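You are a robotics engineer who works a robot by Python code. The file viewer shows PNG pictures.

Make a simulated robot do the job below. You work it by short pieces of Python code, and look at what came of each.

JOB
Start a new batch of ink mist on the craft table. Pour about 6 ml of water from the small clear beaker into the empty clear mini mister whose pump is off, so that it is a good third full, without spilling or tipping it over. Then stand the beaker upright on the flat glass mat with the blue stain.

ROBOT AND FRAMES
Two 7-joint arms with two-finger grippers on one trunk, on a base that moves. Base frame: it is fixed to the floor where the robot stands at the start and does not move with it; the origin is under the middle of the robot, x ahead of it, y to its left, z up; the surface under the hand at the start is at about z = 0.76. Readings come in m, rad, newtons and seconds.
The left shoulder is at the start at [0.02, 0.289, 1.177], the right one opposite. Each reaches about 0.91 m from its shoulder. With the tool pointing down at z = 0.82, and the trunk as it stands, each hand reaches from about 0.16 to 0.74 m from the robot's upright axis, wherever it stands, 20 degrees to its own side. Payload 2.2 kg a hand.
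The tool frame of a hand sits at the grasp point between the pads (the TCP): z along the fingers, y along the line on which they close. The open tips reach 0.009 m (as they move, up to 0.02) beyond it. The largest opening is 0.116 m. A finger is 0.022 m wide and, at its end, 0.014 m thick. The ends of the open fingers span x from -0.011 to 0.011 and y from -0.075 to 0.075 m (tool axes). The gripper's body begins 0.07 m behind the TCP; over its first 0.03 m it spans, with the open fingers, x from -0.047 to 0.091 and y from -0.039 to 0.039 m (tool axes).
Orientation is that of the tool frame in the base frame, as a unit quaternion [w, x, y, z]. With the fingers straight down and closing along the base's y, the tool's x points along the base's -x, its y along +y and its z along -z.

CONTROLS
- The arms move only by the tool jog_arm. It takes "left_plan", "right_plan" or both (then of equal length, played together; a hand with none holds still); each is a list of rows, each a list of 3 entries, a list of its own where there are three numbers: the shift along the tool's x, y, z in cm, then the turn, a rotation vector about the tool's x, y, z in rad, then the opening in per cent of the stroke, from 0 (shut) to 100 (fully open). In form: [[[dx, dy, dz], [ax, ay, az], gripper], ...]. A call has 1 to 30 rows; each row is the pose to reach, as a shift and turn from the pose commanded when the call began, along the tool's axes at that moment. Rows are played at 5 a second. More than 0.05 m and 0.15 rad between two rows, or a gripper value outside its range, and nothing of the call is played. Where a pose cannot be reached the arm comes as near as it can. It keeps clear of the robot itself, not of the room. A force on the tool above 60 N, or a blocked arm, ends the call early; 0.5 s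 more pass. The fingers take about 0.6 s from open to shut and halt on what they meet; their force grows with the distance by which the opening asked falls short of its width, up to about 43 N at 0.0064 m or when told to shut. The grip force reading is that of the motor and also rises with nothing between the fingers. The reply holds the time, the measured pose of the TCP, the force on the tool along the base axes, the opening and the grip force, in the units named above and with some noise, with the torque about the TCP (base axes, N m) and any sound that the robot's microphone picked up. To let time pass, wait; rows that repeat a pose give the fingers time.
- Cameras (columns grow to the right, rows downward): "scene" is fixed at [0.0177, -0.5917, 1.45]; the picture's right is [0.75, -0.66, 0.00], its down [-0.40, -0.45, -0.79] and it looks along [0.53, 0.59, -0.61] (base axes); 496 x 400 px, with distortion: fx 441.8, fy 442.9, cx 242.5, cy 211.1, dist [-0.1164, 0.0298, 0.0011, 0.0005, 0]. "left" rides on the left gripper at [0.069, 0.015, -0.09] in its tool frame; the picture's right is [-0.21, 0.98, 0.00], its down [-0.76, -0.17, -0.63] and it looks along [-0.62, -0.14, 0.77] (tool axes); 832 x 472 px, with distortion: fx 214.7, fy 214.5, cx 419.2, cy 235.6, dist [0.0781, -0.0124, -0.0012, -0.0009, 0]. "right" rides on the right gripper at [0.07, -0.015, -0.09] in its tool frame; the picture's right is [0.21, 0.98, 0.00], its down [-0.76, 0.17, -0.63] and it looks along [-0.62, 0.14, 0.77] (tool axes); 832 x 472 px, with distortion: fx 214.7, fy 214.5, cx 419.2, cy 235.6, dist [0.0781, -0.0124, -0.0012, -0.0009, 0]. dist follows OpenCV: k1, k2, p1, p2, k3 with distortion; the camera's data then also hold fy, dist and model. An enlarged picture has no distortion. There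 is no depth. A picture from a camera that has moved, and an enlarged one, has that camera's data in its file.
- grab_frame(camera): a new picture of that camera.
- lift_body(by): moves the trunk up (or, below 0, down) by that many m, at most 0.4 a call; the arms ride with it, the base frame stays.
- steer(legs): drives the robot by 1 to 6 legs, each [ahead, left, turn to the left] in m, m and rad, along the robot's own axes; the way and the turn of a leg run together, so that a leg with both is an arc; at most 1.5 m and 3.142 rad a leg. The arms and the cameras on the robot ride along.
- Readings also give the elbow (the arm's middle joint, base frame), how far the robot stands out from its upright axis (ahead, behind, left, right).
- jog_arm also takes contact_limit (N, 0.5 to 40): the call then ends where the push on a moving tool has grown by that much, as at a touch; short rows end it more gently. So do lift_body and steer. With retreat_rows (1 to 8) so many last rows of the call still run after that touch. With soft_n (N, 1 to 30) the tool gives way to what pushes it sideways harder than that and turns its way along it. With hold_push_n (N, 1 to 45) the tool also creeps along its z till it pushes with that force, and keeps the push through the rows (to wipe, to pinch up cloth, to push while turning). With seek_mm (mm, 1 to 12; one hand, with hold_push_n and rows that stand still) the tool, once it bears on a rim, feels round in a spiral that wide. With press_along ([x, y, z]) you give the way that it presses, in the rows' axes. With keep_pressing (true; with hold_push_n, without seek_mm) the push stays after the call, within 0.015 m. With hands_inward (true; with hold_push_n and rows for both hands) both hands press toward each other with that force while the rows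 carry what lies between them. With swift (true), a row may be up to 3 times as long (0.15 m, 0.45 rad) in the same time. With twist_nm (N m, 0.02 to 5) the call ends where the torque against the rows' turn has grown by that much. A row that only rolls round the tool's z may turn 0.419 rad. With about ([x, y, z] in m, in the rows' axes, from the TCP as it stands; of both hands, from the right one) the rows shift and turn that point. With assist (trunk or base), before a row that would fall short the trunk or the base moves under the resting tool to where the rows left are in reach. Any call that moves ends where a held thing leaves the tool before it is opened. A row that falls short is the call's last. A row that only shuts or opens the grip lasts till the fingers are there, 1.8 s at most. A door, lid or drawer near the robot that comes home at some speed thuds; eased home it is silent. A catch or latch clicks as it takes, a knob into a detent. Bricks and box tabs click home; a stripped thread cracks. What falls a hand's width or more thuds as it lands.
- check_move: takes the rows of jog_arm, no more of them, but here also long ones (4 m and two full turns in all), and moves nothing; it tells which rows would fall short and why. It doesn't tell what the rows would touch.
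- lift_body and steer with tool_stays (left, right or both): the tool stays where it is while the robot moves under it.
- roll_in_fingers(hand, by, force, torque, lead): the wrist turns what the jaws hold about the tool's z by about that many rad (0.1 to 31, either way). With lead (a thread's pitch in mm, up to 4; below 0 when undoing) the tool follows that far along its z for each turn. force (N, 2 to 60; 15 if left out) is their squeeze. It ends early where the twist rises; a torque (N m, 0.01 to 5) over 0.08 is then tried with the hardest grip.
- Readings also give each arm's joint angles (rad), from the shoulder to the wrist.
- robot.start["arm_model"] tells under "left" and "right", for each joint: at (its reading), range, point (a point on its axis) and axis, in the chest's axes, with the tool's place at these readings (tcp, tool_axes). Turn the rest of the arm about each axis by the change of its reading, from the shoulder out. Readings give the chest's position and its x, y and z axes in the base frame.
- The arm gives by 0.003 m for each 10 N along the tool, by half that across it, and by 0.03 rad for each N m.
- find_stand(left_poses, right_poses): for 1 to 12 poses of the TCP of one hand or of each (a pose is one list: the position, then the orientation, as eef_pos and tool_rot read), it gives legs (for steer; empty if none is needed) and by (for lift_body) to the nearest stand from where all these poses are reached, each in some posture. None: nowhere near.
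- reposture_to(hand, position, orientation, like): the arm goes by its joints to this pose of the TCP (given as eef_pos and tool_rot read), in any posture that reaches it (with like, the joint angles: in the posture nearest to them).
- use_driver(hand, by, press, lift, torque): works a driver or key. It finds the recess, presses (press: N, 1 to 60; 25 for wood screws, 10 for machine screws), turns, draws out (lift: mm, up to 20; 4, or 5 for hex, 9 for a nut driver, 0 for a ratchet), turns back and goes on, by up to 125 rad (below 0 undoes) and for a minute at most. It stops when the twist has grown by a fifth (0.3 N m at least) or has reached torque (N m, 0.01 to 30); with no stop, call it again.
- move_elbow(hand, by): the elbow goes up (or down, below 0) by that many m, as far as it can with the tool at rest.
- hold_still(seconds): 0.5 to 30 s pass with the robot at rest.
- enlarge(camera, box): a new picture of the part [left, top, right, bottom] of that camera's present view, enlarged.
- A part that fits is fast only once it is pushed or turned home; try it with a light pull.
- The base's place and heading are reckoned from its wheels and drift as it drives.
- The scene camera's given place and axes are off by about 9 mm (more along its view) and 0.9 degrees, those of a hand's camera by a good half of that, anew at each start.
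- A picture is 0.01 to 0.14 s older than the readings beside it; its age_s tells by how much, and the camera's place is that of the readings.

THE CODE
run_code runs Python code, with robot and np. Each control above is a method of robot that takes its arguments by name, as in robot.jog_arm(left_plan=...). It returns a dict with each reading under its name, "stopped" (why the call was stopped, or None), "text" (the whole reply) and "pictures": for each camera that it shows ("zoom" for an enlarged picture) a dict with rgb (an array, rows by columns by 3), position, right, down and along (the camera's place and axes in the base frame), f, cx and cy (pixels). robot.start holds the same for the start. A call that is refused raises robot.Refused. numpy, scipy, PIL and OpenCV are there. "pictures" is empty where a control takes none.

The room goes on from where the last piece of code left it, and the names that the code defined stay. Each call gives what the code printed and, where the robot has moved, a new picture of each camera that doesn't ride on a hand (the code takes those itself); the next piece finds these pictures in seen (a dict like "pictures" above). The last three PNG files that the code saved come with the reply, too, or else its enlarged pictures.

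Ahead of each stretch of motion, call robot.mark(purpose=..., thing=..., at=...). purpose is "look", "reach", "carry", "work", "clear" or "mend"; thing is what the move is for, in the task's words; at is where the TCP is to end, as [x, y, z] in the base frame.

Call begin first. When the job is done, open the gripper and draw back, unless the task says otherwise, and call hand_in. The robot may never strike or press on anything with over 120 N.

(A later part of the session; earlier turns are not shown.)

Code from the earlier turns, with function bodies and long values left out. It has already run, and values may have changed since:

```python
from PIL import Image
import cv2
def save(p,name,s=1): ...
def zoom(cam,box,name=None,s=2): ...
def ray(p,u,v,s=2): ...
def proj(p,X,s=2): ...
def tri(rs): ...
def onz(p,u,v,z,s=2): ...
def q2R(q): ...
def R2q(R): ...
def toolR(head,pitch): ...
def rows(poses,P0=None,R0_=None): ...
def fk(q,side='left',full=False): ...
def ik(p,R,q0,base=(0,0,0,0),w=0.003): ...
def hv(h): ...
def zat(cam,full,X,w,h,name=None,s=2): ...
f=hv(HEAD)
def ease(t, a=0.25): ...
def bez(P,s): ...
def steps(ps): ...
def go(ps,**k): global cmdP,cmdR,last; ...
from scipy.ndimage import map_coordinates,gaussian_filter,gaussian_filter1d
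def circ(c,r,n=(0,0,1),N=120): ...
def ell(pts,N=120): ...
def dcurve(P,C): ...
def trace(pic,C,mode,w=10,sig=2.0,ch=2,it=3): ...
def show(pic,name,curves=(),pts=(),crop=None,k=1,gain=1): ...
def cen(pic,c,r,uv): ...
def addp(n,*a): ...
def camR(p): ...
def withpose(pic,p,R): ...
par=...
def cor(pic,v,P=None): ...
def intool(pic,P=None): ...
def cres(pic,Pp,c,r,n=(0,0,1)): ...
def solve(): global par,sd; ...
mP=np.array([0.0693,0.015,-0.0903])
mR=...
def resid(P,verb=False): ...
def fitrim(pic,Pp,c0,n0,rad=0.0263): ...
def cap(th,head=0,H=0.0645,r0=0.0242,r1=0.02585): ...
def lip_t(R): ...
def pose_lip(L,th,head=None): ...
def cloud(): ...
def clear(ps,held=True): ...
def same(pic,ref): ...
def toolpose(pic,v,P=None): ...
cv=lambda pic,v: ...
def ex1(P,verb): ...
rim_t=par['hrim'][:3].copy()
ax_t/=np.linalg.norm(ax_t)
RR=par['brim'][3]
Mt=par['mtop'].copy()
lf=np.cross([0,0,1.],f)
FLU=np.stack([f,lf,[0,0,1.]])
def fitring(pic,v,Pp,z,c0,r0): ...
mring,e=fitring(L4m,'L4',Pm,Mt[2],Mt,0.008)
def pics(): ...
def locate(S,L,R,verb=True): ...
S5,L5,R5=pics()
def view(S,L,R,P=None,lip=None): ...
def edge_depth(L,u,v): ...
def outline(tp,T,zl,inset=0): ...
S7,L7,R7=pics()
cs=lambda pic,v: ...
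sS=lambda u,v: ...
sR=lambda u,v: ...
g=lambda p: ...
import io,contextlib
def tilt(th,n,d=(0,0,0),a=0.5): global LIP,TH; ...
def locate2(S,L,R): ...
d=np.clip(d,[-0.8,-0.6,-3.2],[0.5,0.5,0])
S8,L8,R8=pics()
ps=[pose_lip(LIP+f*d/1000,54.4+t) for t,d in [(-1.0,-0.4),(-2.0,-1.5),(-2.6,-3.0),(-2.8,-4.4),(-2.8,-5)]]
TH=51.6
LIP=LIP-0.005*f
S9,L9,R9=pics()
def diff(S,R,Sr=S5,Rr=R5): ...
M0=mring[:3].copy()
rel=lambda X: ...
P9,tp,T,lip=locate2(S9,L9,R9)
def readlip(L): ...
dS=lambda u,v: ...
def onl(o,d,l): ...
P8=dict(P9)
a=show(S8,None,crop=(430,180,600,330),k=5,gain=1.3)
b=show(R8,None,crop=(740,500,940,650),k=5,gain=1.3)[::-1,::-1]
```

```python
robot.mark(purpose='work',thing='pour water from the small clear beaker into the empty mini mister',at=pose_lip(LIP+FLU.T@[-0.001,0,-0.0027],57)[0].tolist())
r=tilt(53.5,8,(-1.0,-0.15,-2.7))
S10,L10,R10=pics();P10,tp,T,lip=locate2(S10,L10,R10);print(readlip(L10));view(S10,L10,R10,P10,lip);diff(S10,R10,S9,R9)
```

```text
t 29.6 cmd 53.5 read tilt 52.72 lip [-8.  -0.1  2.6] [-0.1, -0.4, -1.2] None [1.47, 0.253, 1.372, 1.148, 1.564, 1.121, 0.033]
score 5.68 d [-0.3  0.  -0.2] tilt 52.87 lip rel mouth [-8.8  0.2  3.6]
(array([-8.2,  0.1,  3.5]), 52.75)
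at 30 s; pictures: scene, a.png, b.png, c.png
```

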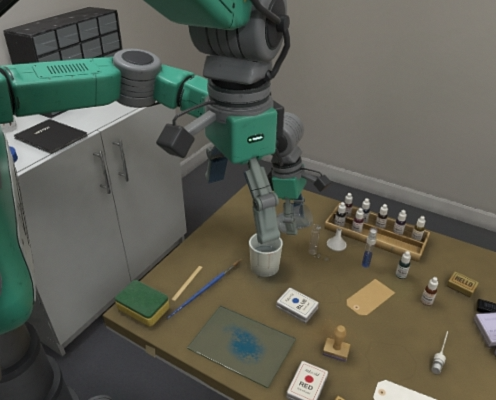

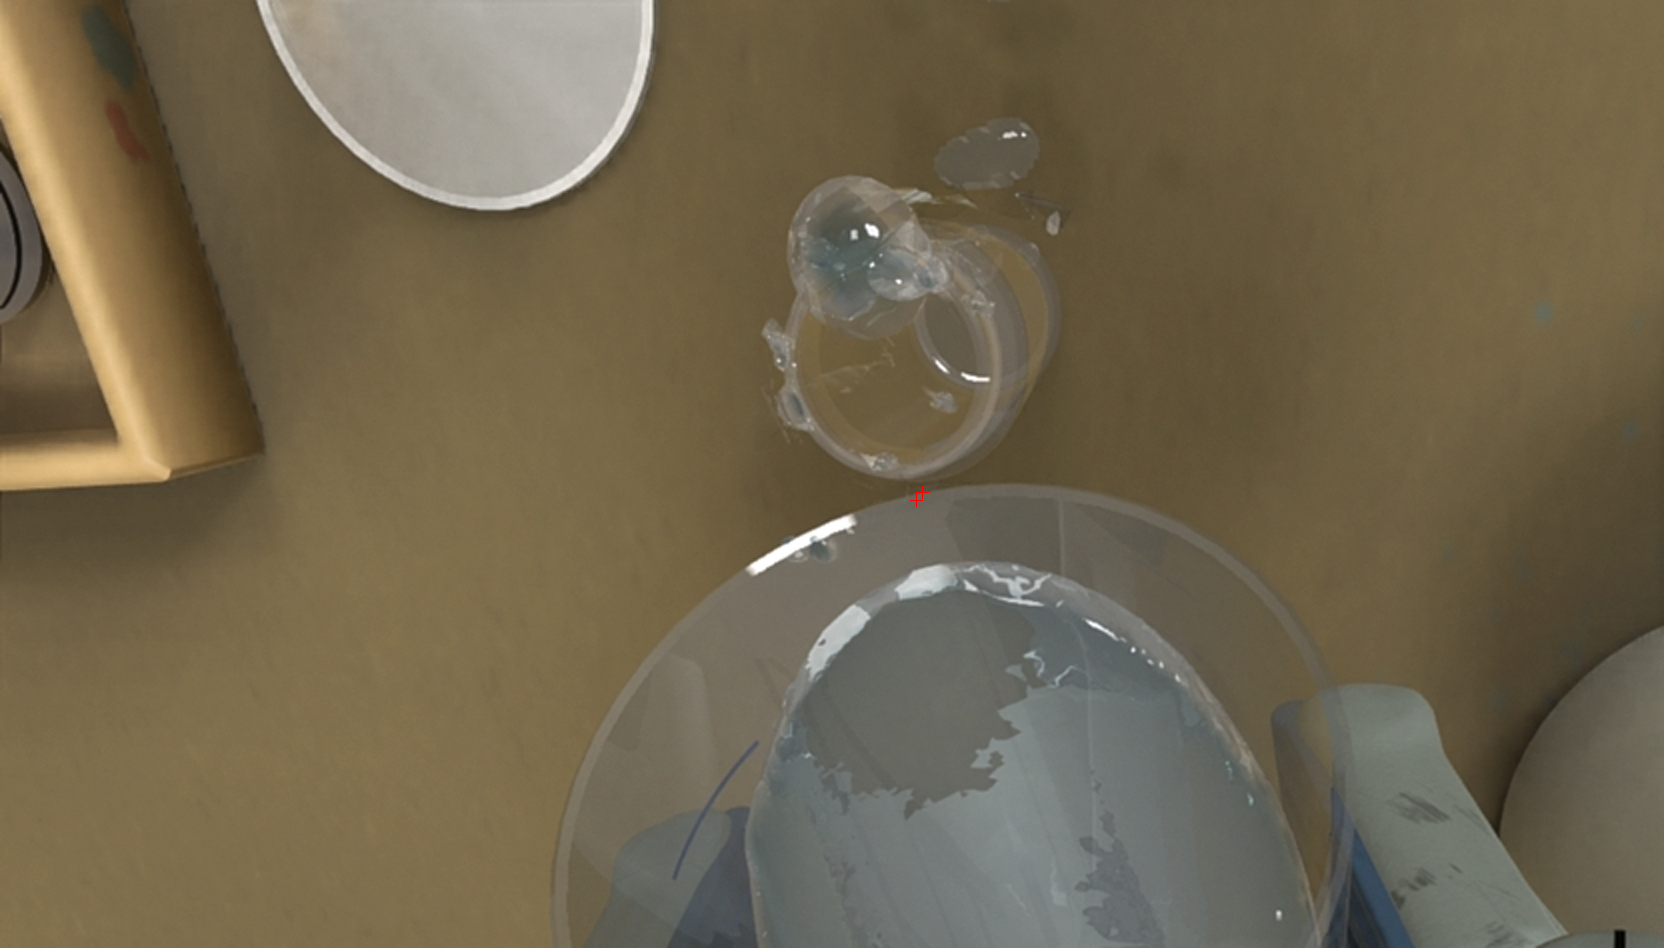

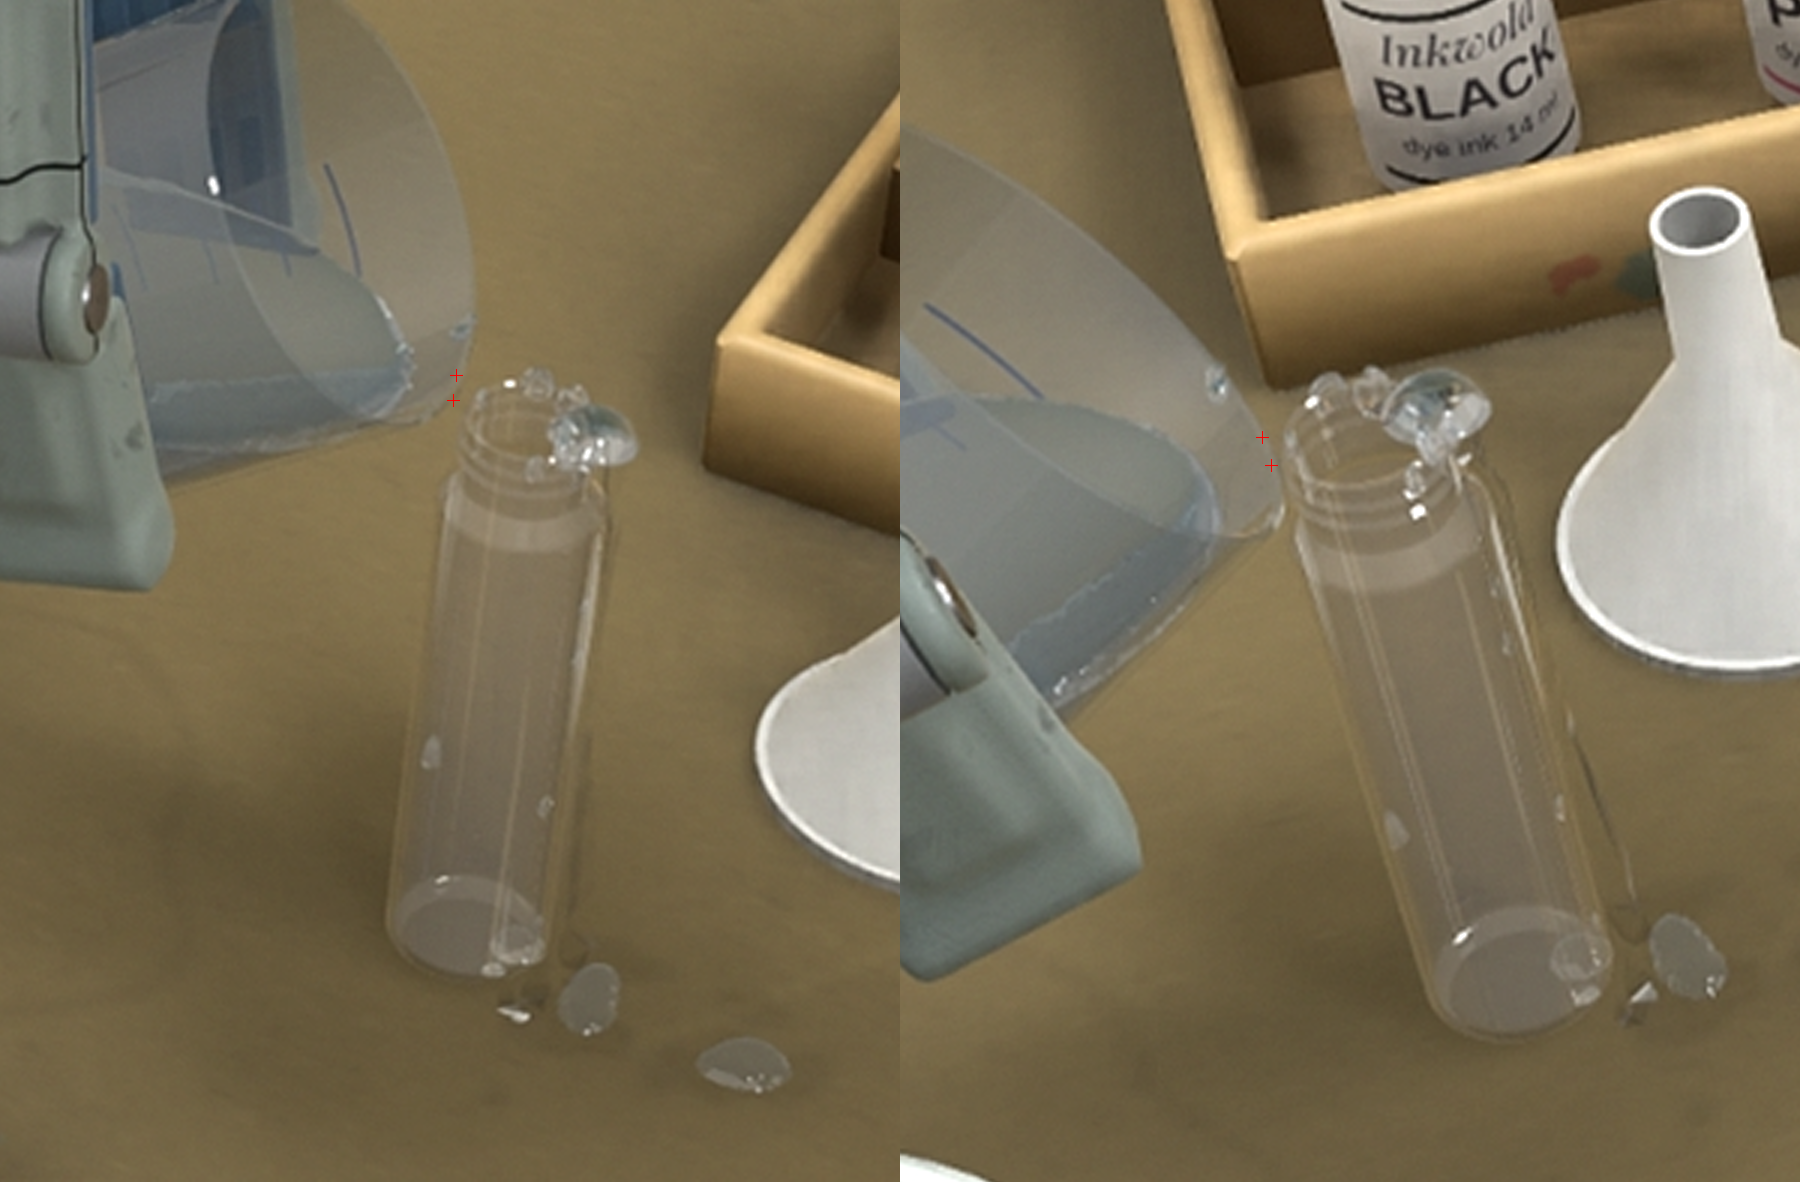

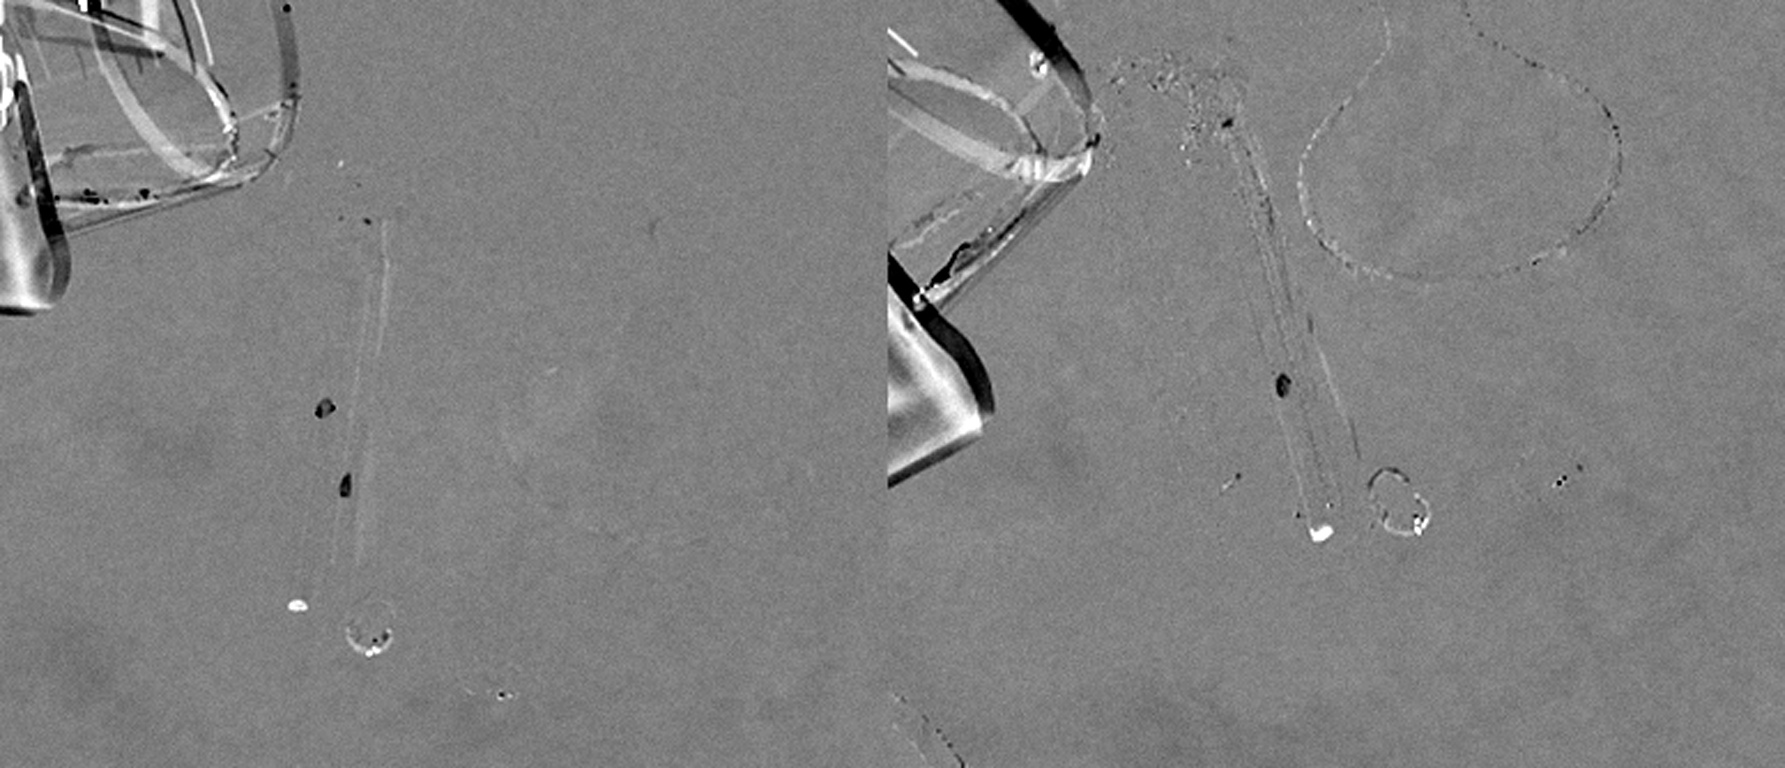

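```python
r=tilt(54.6,5,(0.9,-0.3,-0.3))
S11,L11,R11=pics();print(readlip(L11));view(S11,L11,R11);diff(S11,R11,S10,R10)
```

```text
t 30.9 cmd 54.6 read tilt 53.90 lip [-7.8  1.1  2.5] [0.3, 0.1, -0.6] None [1.471, 0.236, 1.37, 1.119, 1.576, 1.143, 0.019]
(array([-7.8,  0.4,  1.9]), 53.95)
at 31 s; pictures: scene, a.png, b.png, c.png
```

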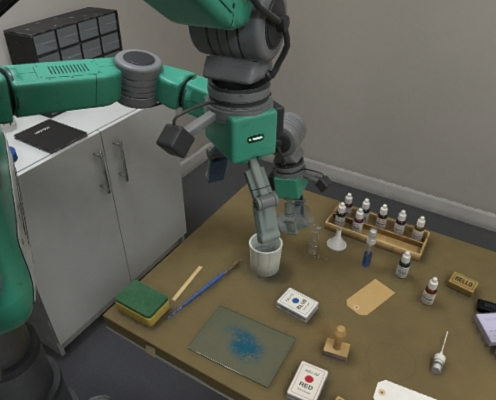

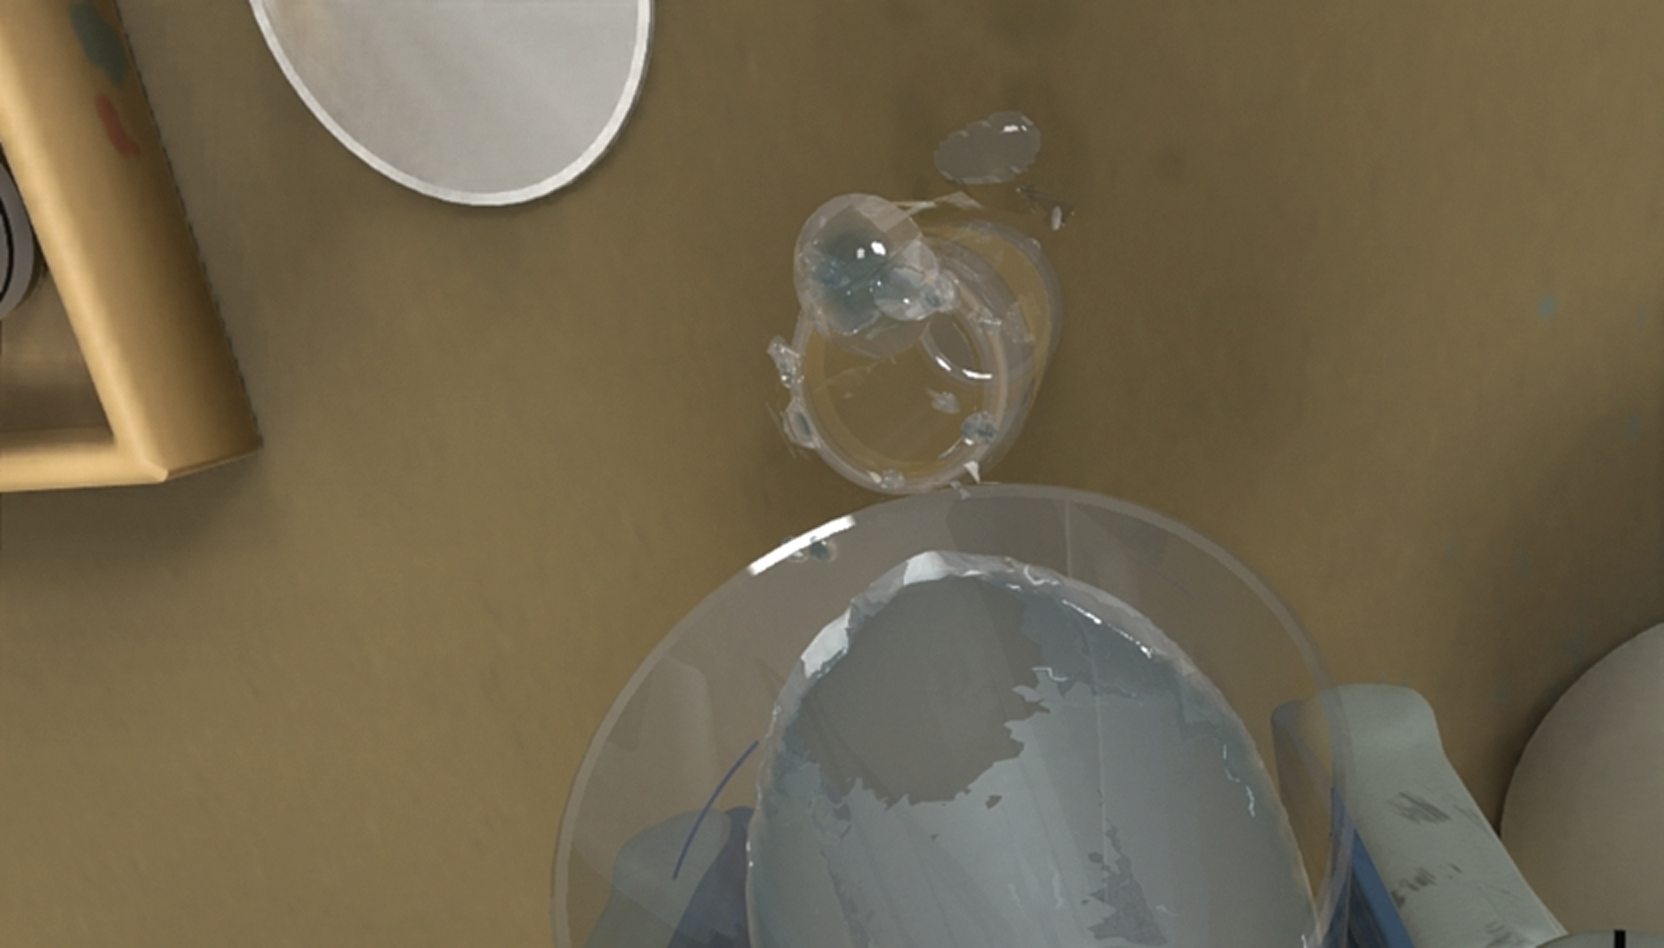

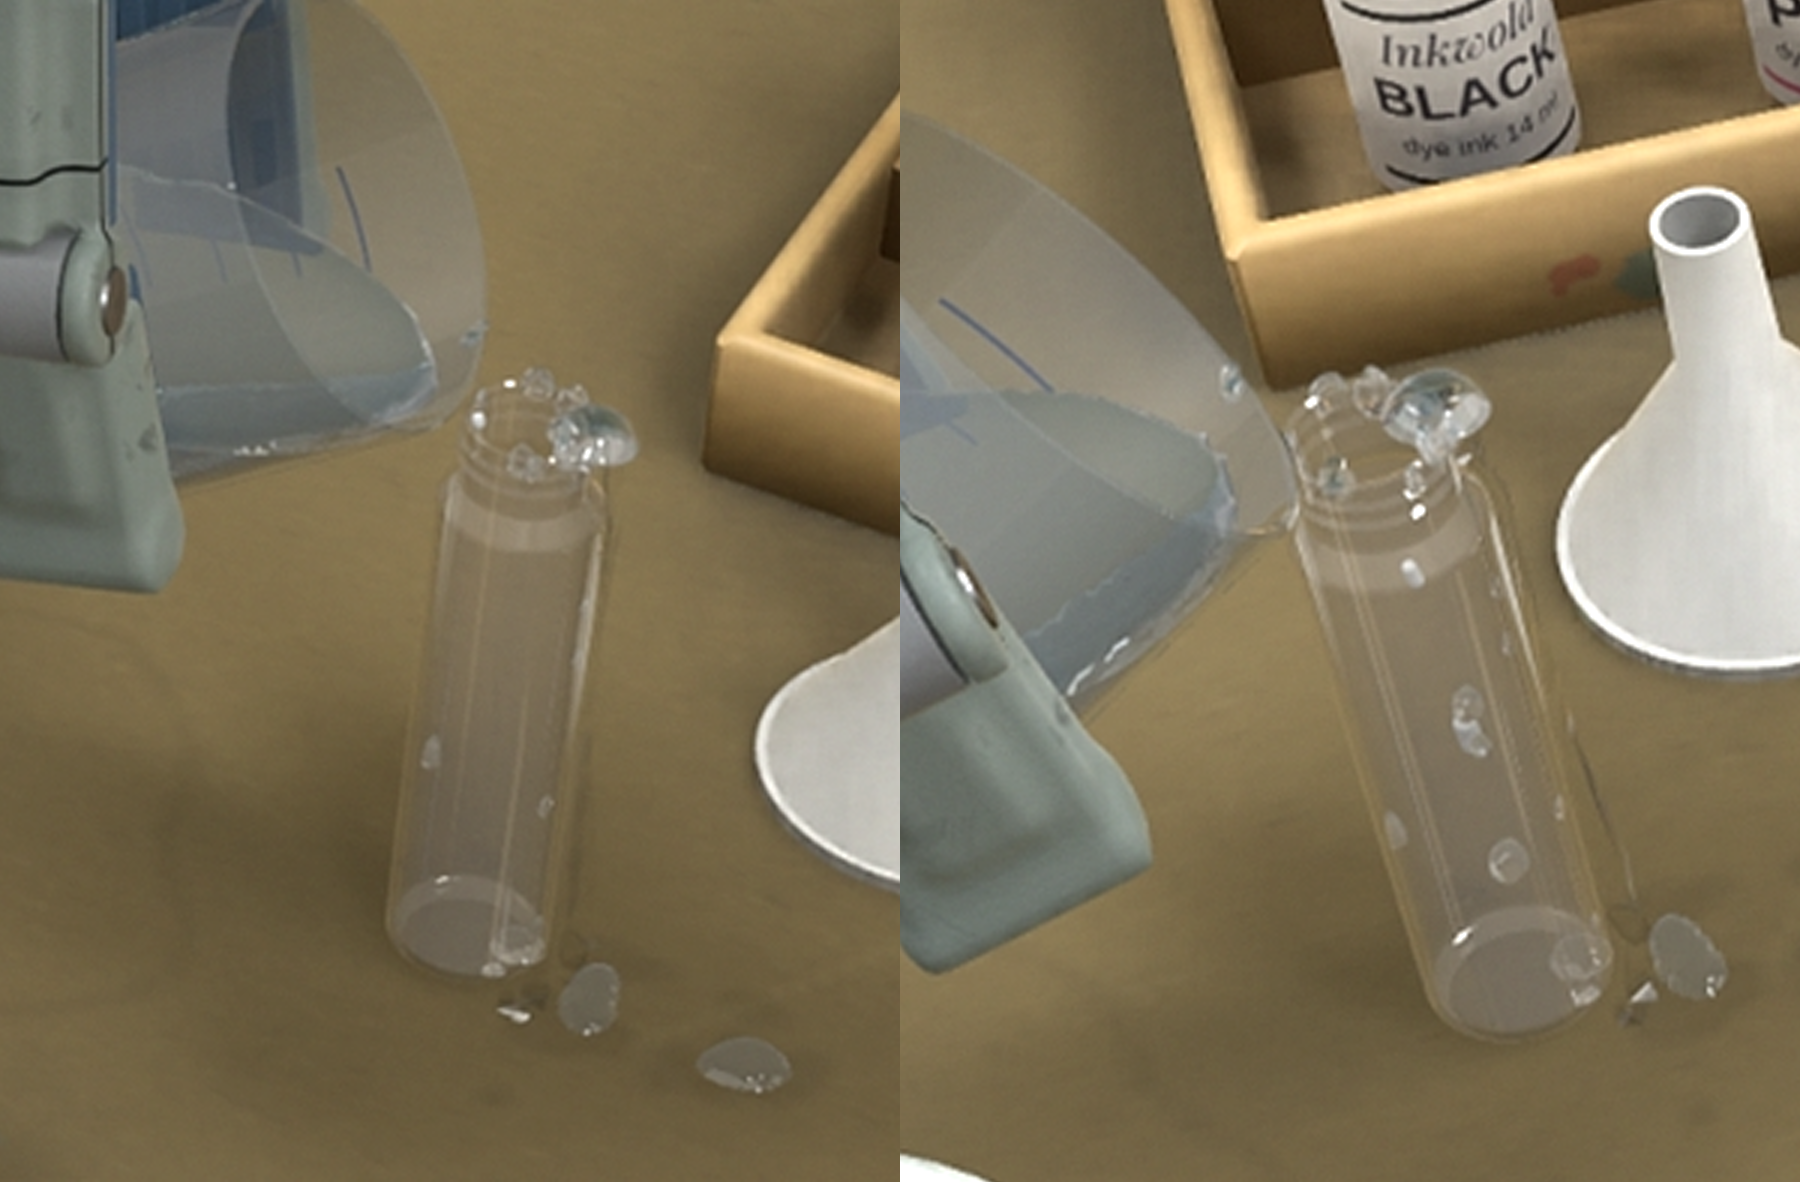

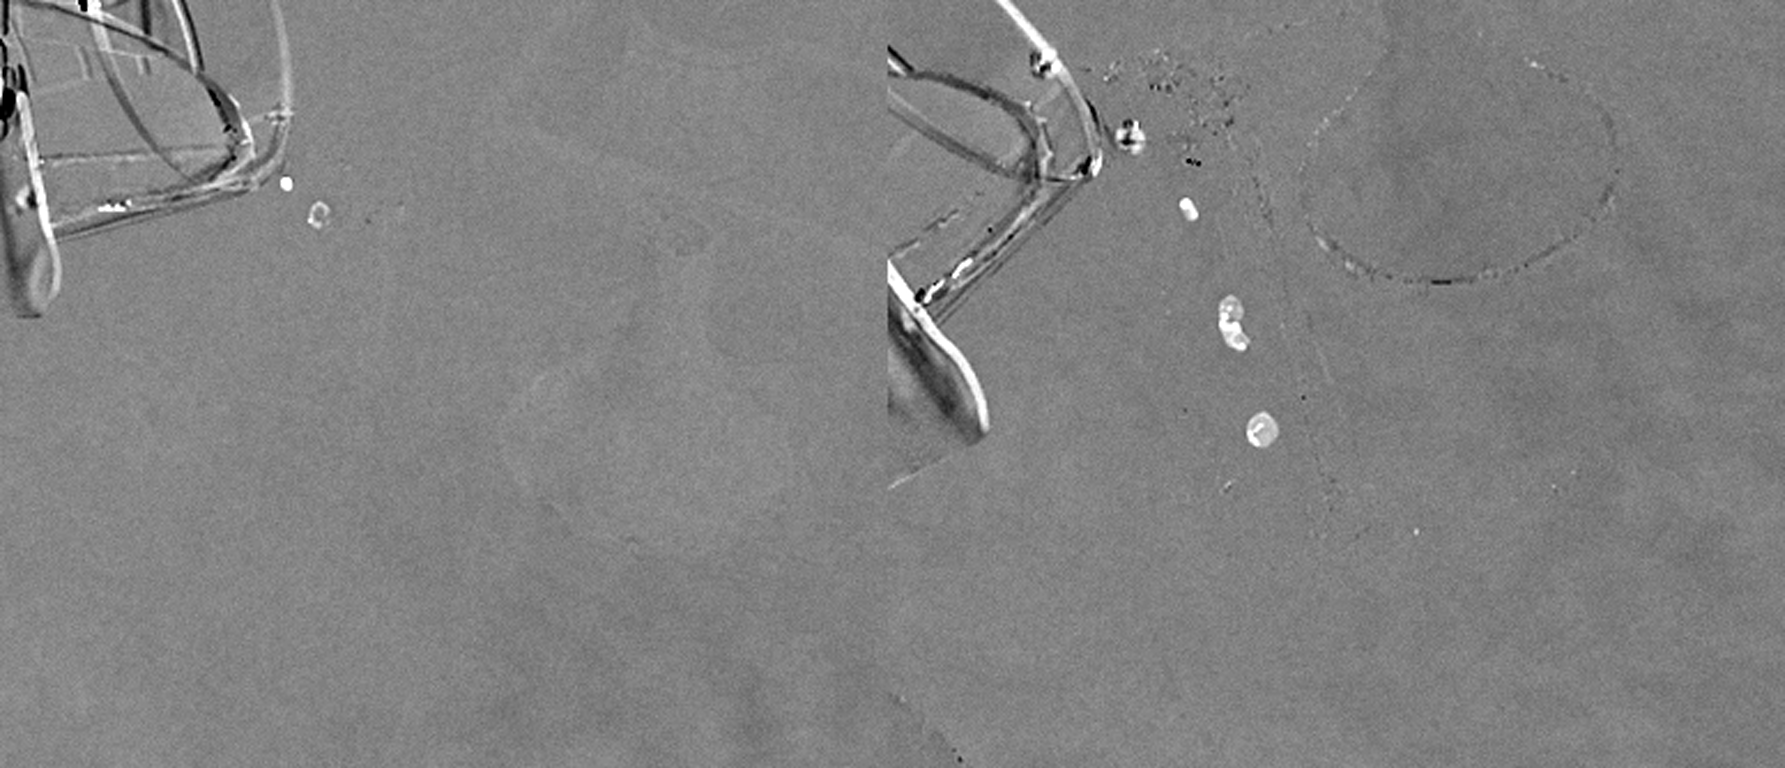

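```python
def burst(n=2):
    o=[pics() for i in range(n)]
    Image.fromarray(np.hstack([show(L,None,crop=(700,120,1140,640),k=(1.8 if n<3 else 1.4),gain=1.25) for S,L,R in o])).save('a.png')
    Image.fromarray(np.hstack(sum([[show(S,None,crop=(370,180,620,760),k=1.5,gain=1.3),show(R,None,crop=(660,110,960,690),k=1.5,gain=1.3)[::-1,::-1]] for S,L,R in o],[]))).save('b.png')
    diff(o[-1][0],o[-1][2],S10,R10);print(readlip(o[-1][1]));return o
o12=burst(2)
```

```text
(array([-7.7,  0.4,  1.9]), 53.95)
at 31 s; pictures: a.png, b.png, c.png
```

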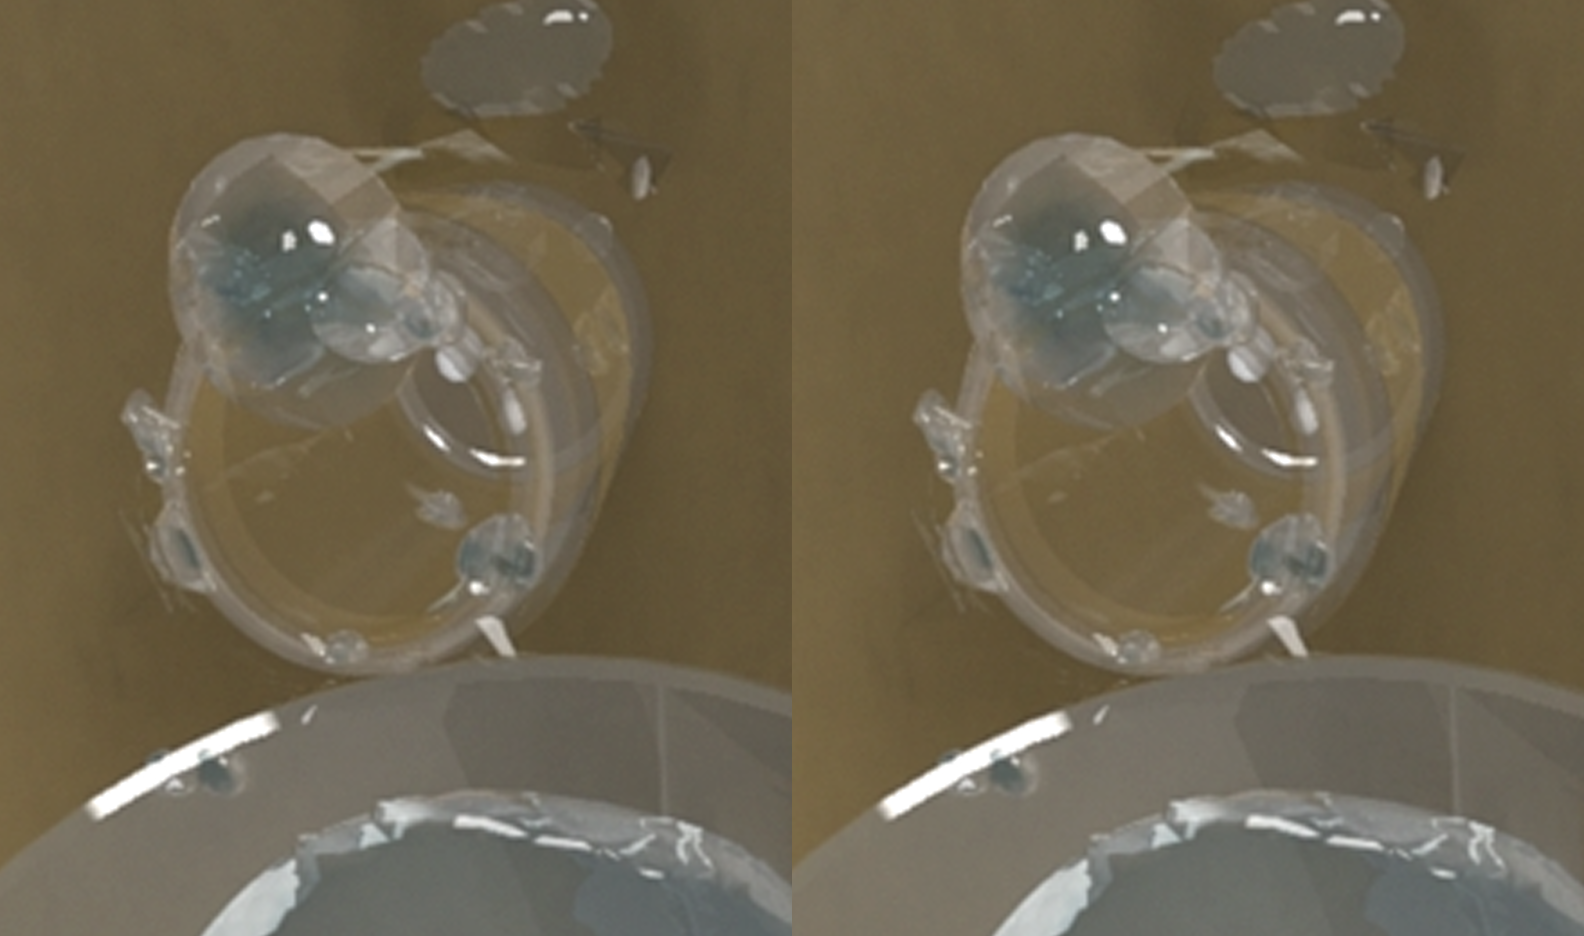

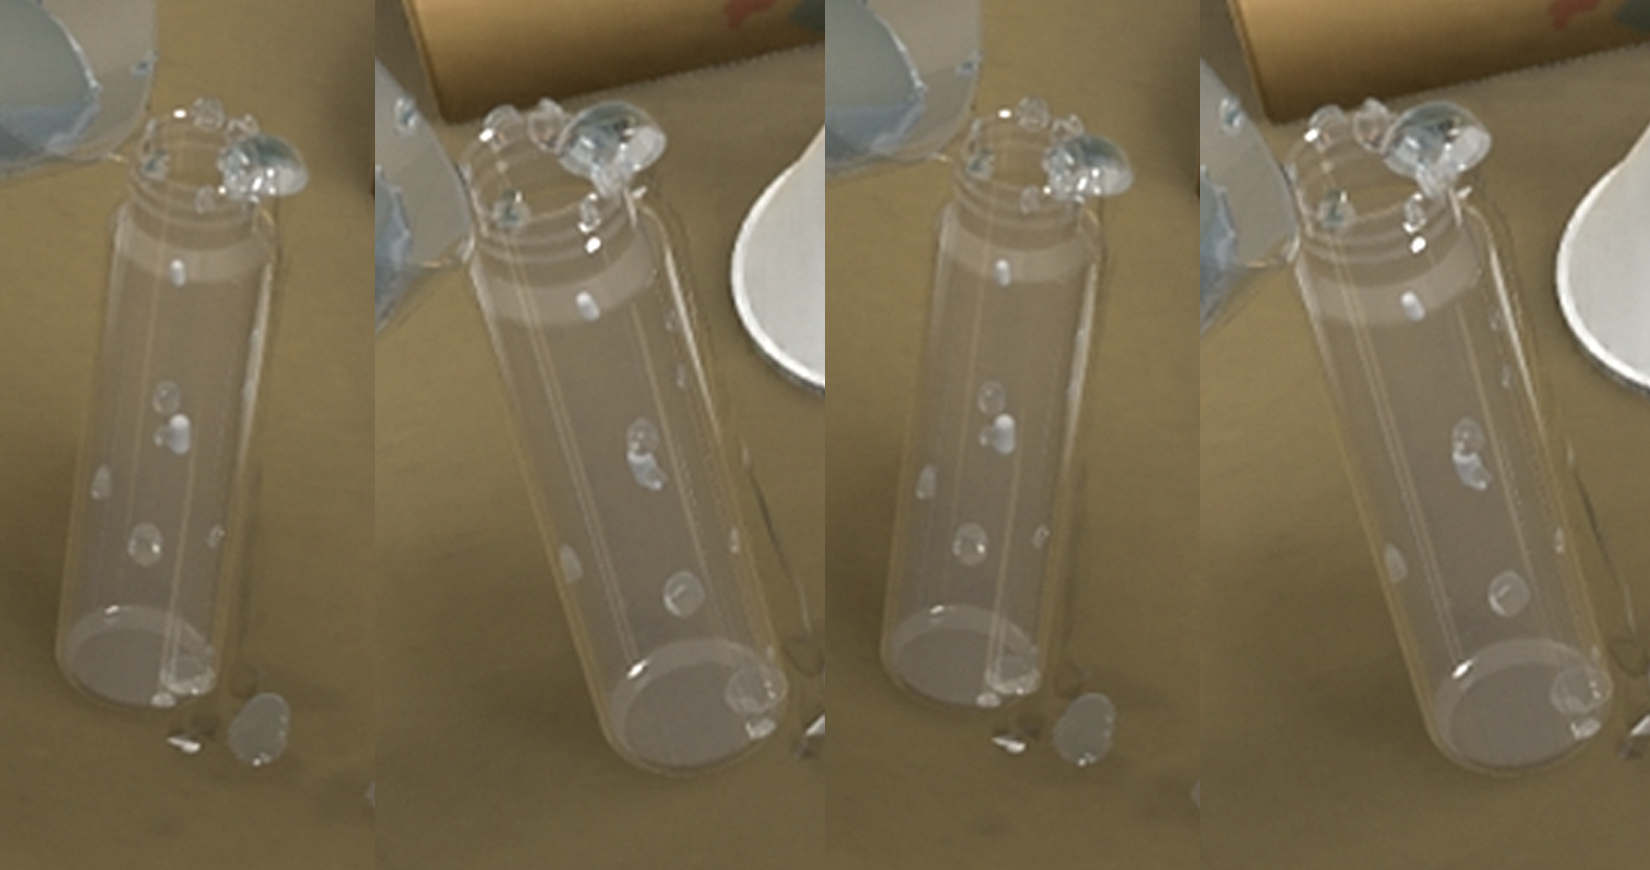

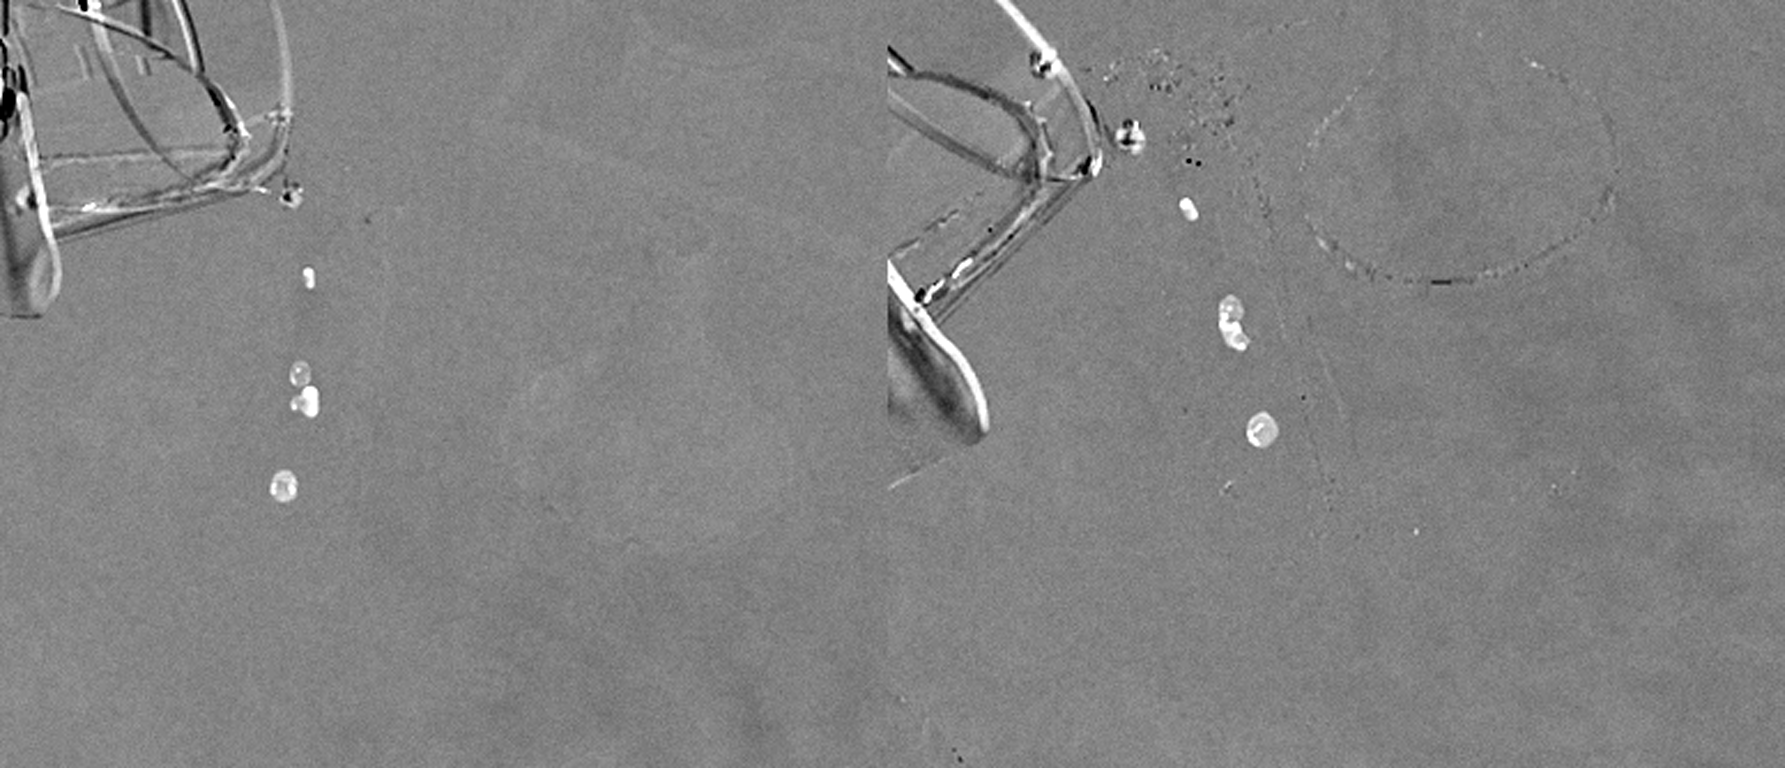

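```python
bS=lambda u,v:ray(cor(S7,'S'),u/1.5+370,v/1.5+180);bR=lambda u,v:ray(cor(R7,'R1'),960-(u-375)/1.5,690-v/1.5)
for a_,b_ in [((155,163),(511,210)),((178,272),(587,305)),((166,396),(642,434)),((179,433),(648,470)),((145,544),(683,593))]:
    X,e=tri([bS(*a_),bR(*b_)]);print(rel(X),e)
shots=[]
def look():
    S,L,R=pics();shots.append((S,L,R))
    a=show(L,None,crop=(700,100,1160,680),k=1.5,gain=1.25);b=show(S,None,crop=(350,180,690,760),k=1.5,gain=1.3);c=show(R,None,crop=(600,110,980,690),k=1.5,gain=1.3)[::-1,::-1]
    Image.fromarray(np.hstack([a,b,c])).save('a.png');print(readlip(L));return S,L,R
r=robot.hold_still(seconds=0.5);print(r['clock'])
S,L,R=look();diff(S,R,S10,R10)
```

```text
[-3.8 -3.8 -0.3] [0.0001, 0.0001]
[  0.4  -4.2 -14.6] [0.0001, 0.0001]
[  1.6  -7.9 -29.8] [0.0002, 0.0002]
[  2.2  -1.1 -40.9] [0.0002, 0.0002]
[  1.2  -7.6 -52.8] [0.0001, 0.0001]
31.8
(array([-7.6,  0.4,  1.9]), 53.94)
at 32 s; pictures: scene, a.png, c.png
```

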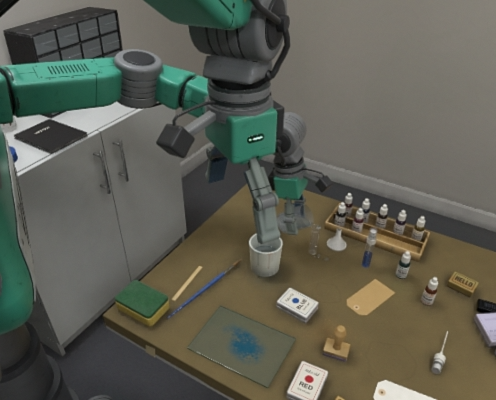

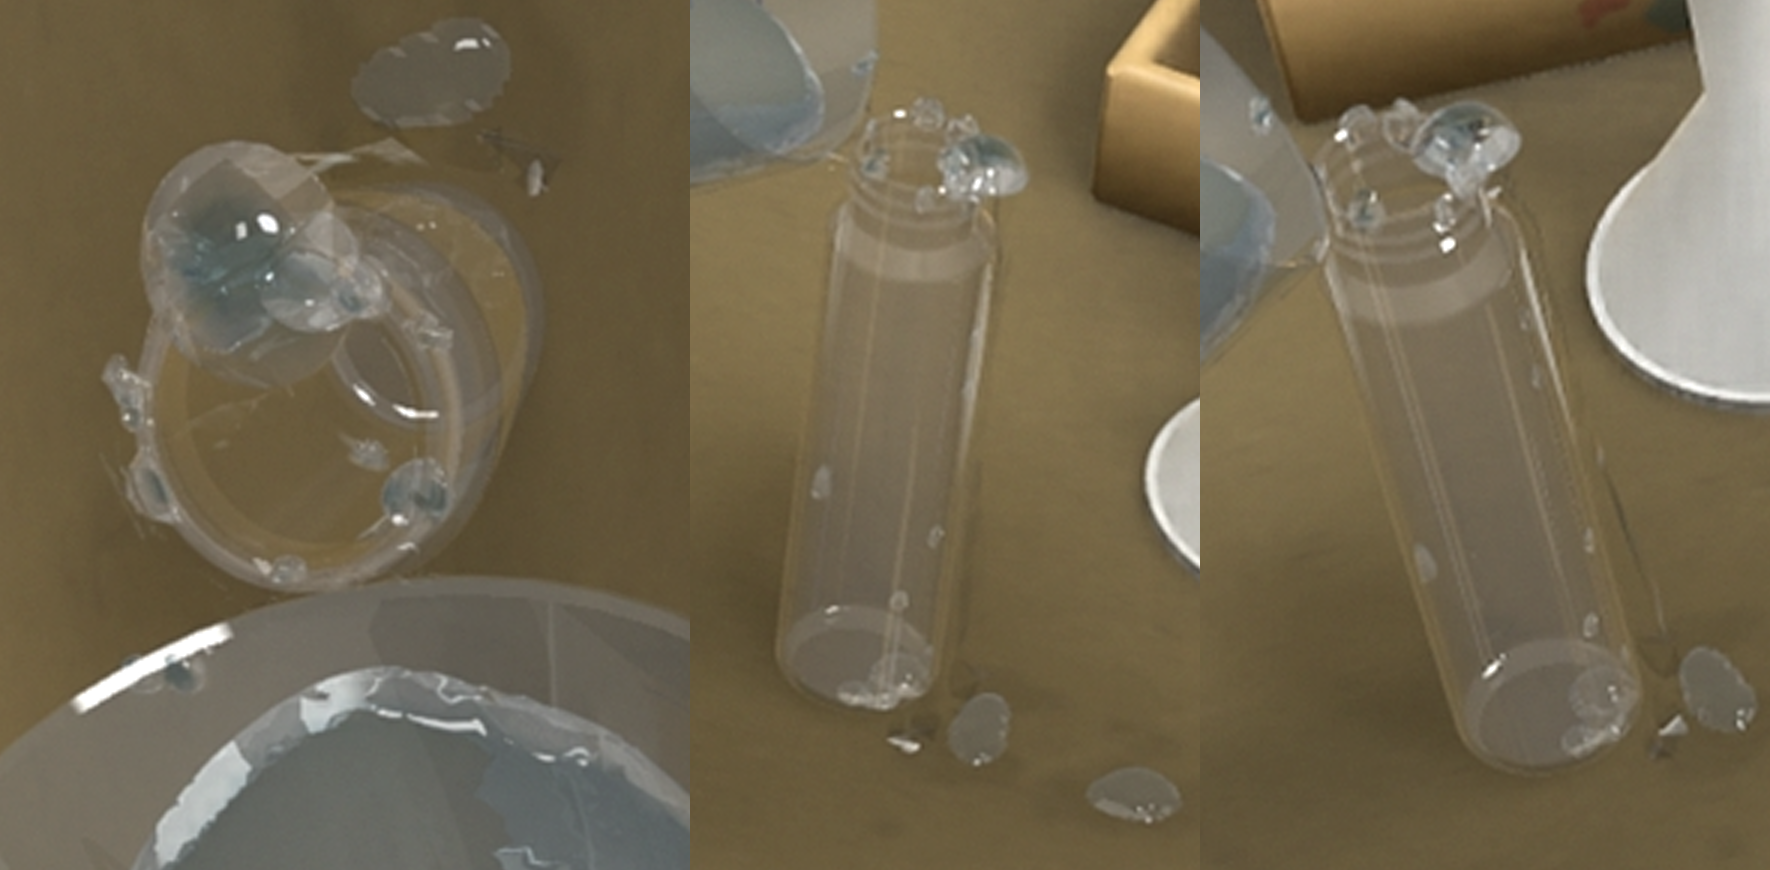

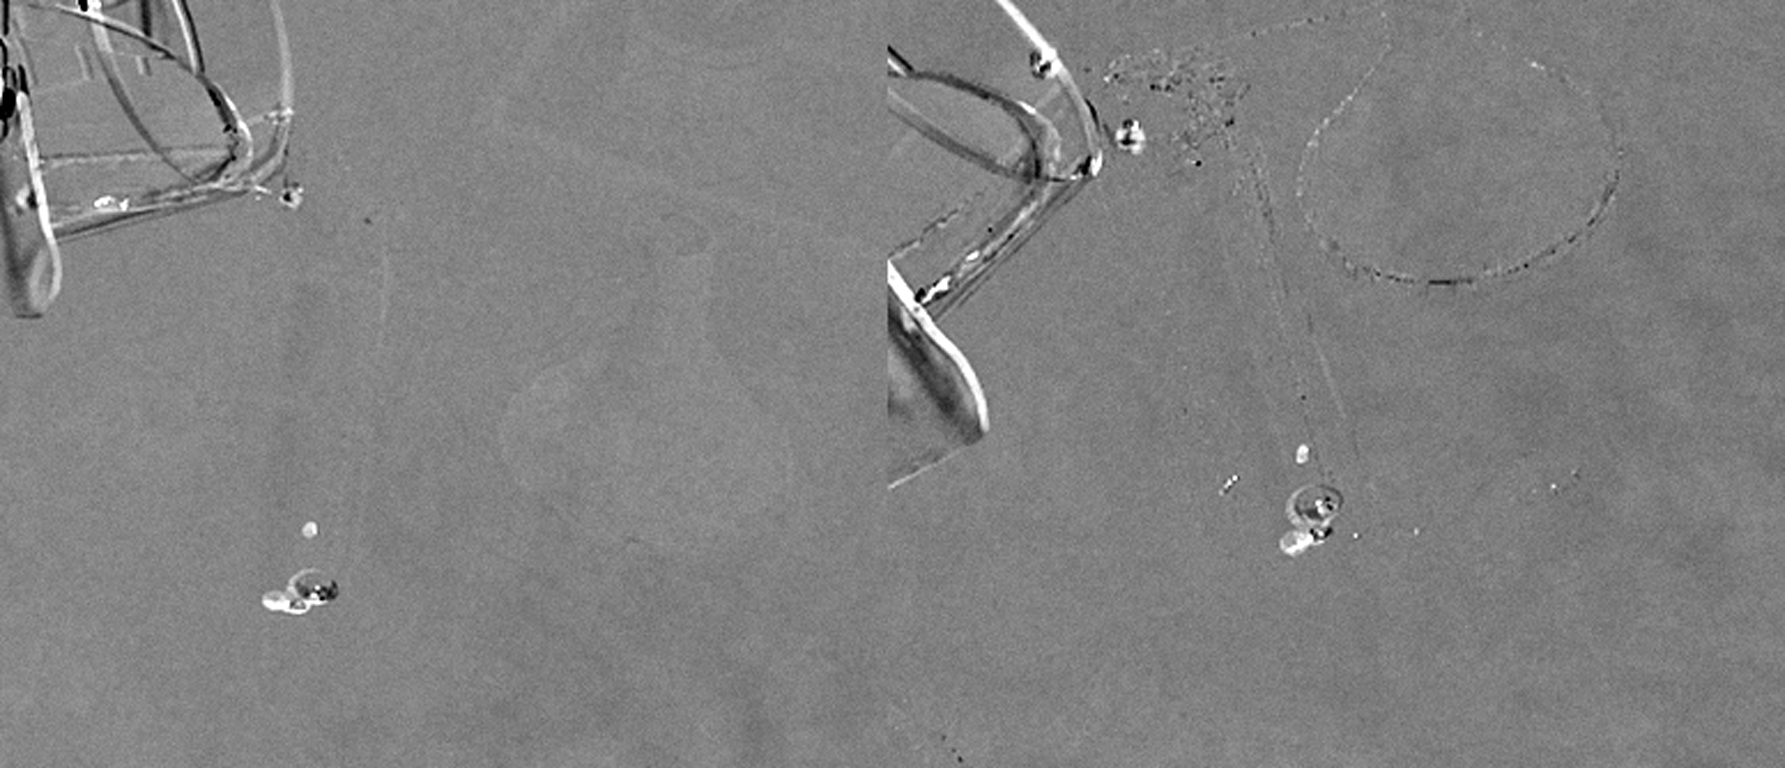

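```python
r=tilt(55.2,3,(0,0.2,0.2),a=0)
S,L,R=look();diff(S,R,S10,R10)
```

```text
t 32.6 cmd 55.2 read tilt 54.60 lip [-7.3  1.4  3.4] [-0.1, 0.2, -1.4] None [1.475, 0.227, 1.367, 1.108, 1.578, 1.155, 0.017]
(array([-8. ,  0.5,  2.9]), 54.72)
at 33 s; pictures: scene, a.png, c.png
```

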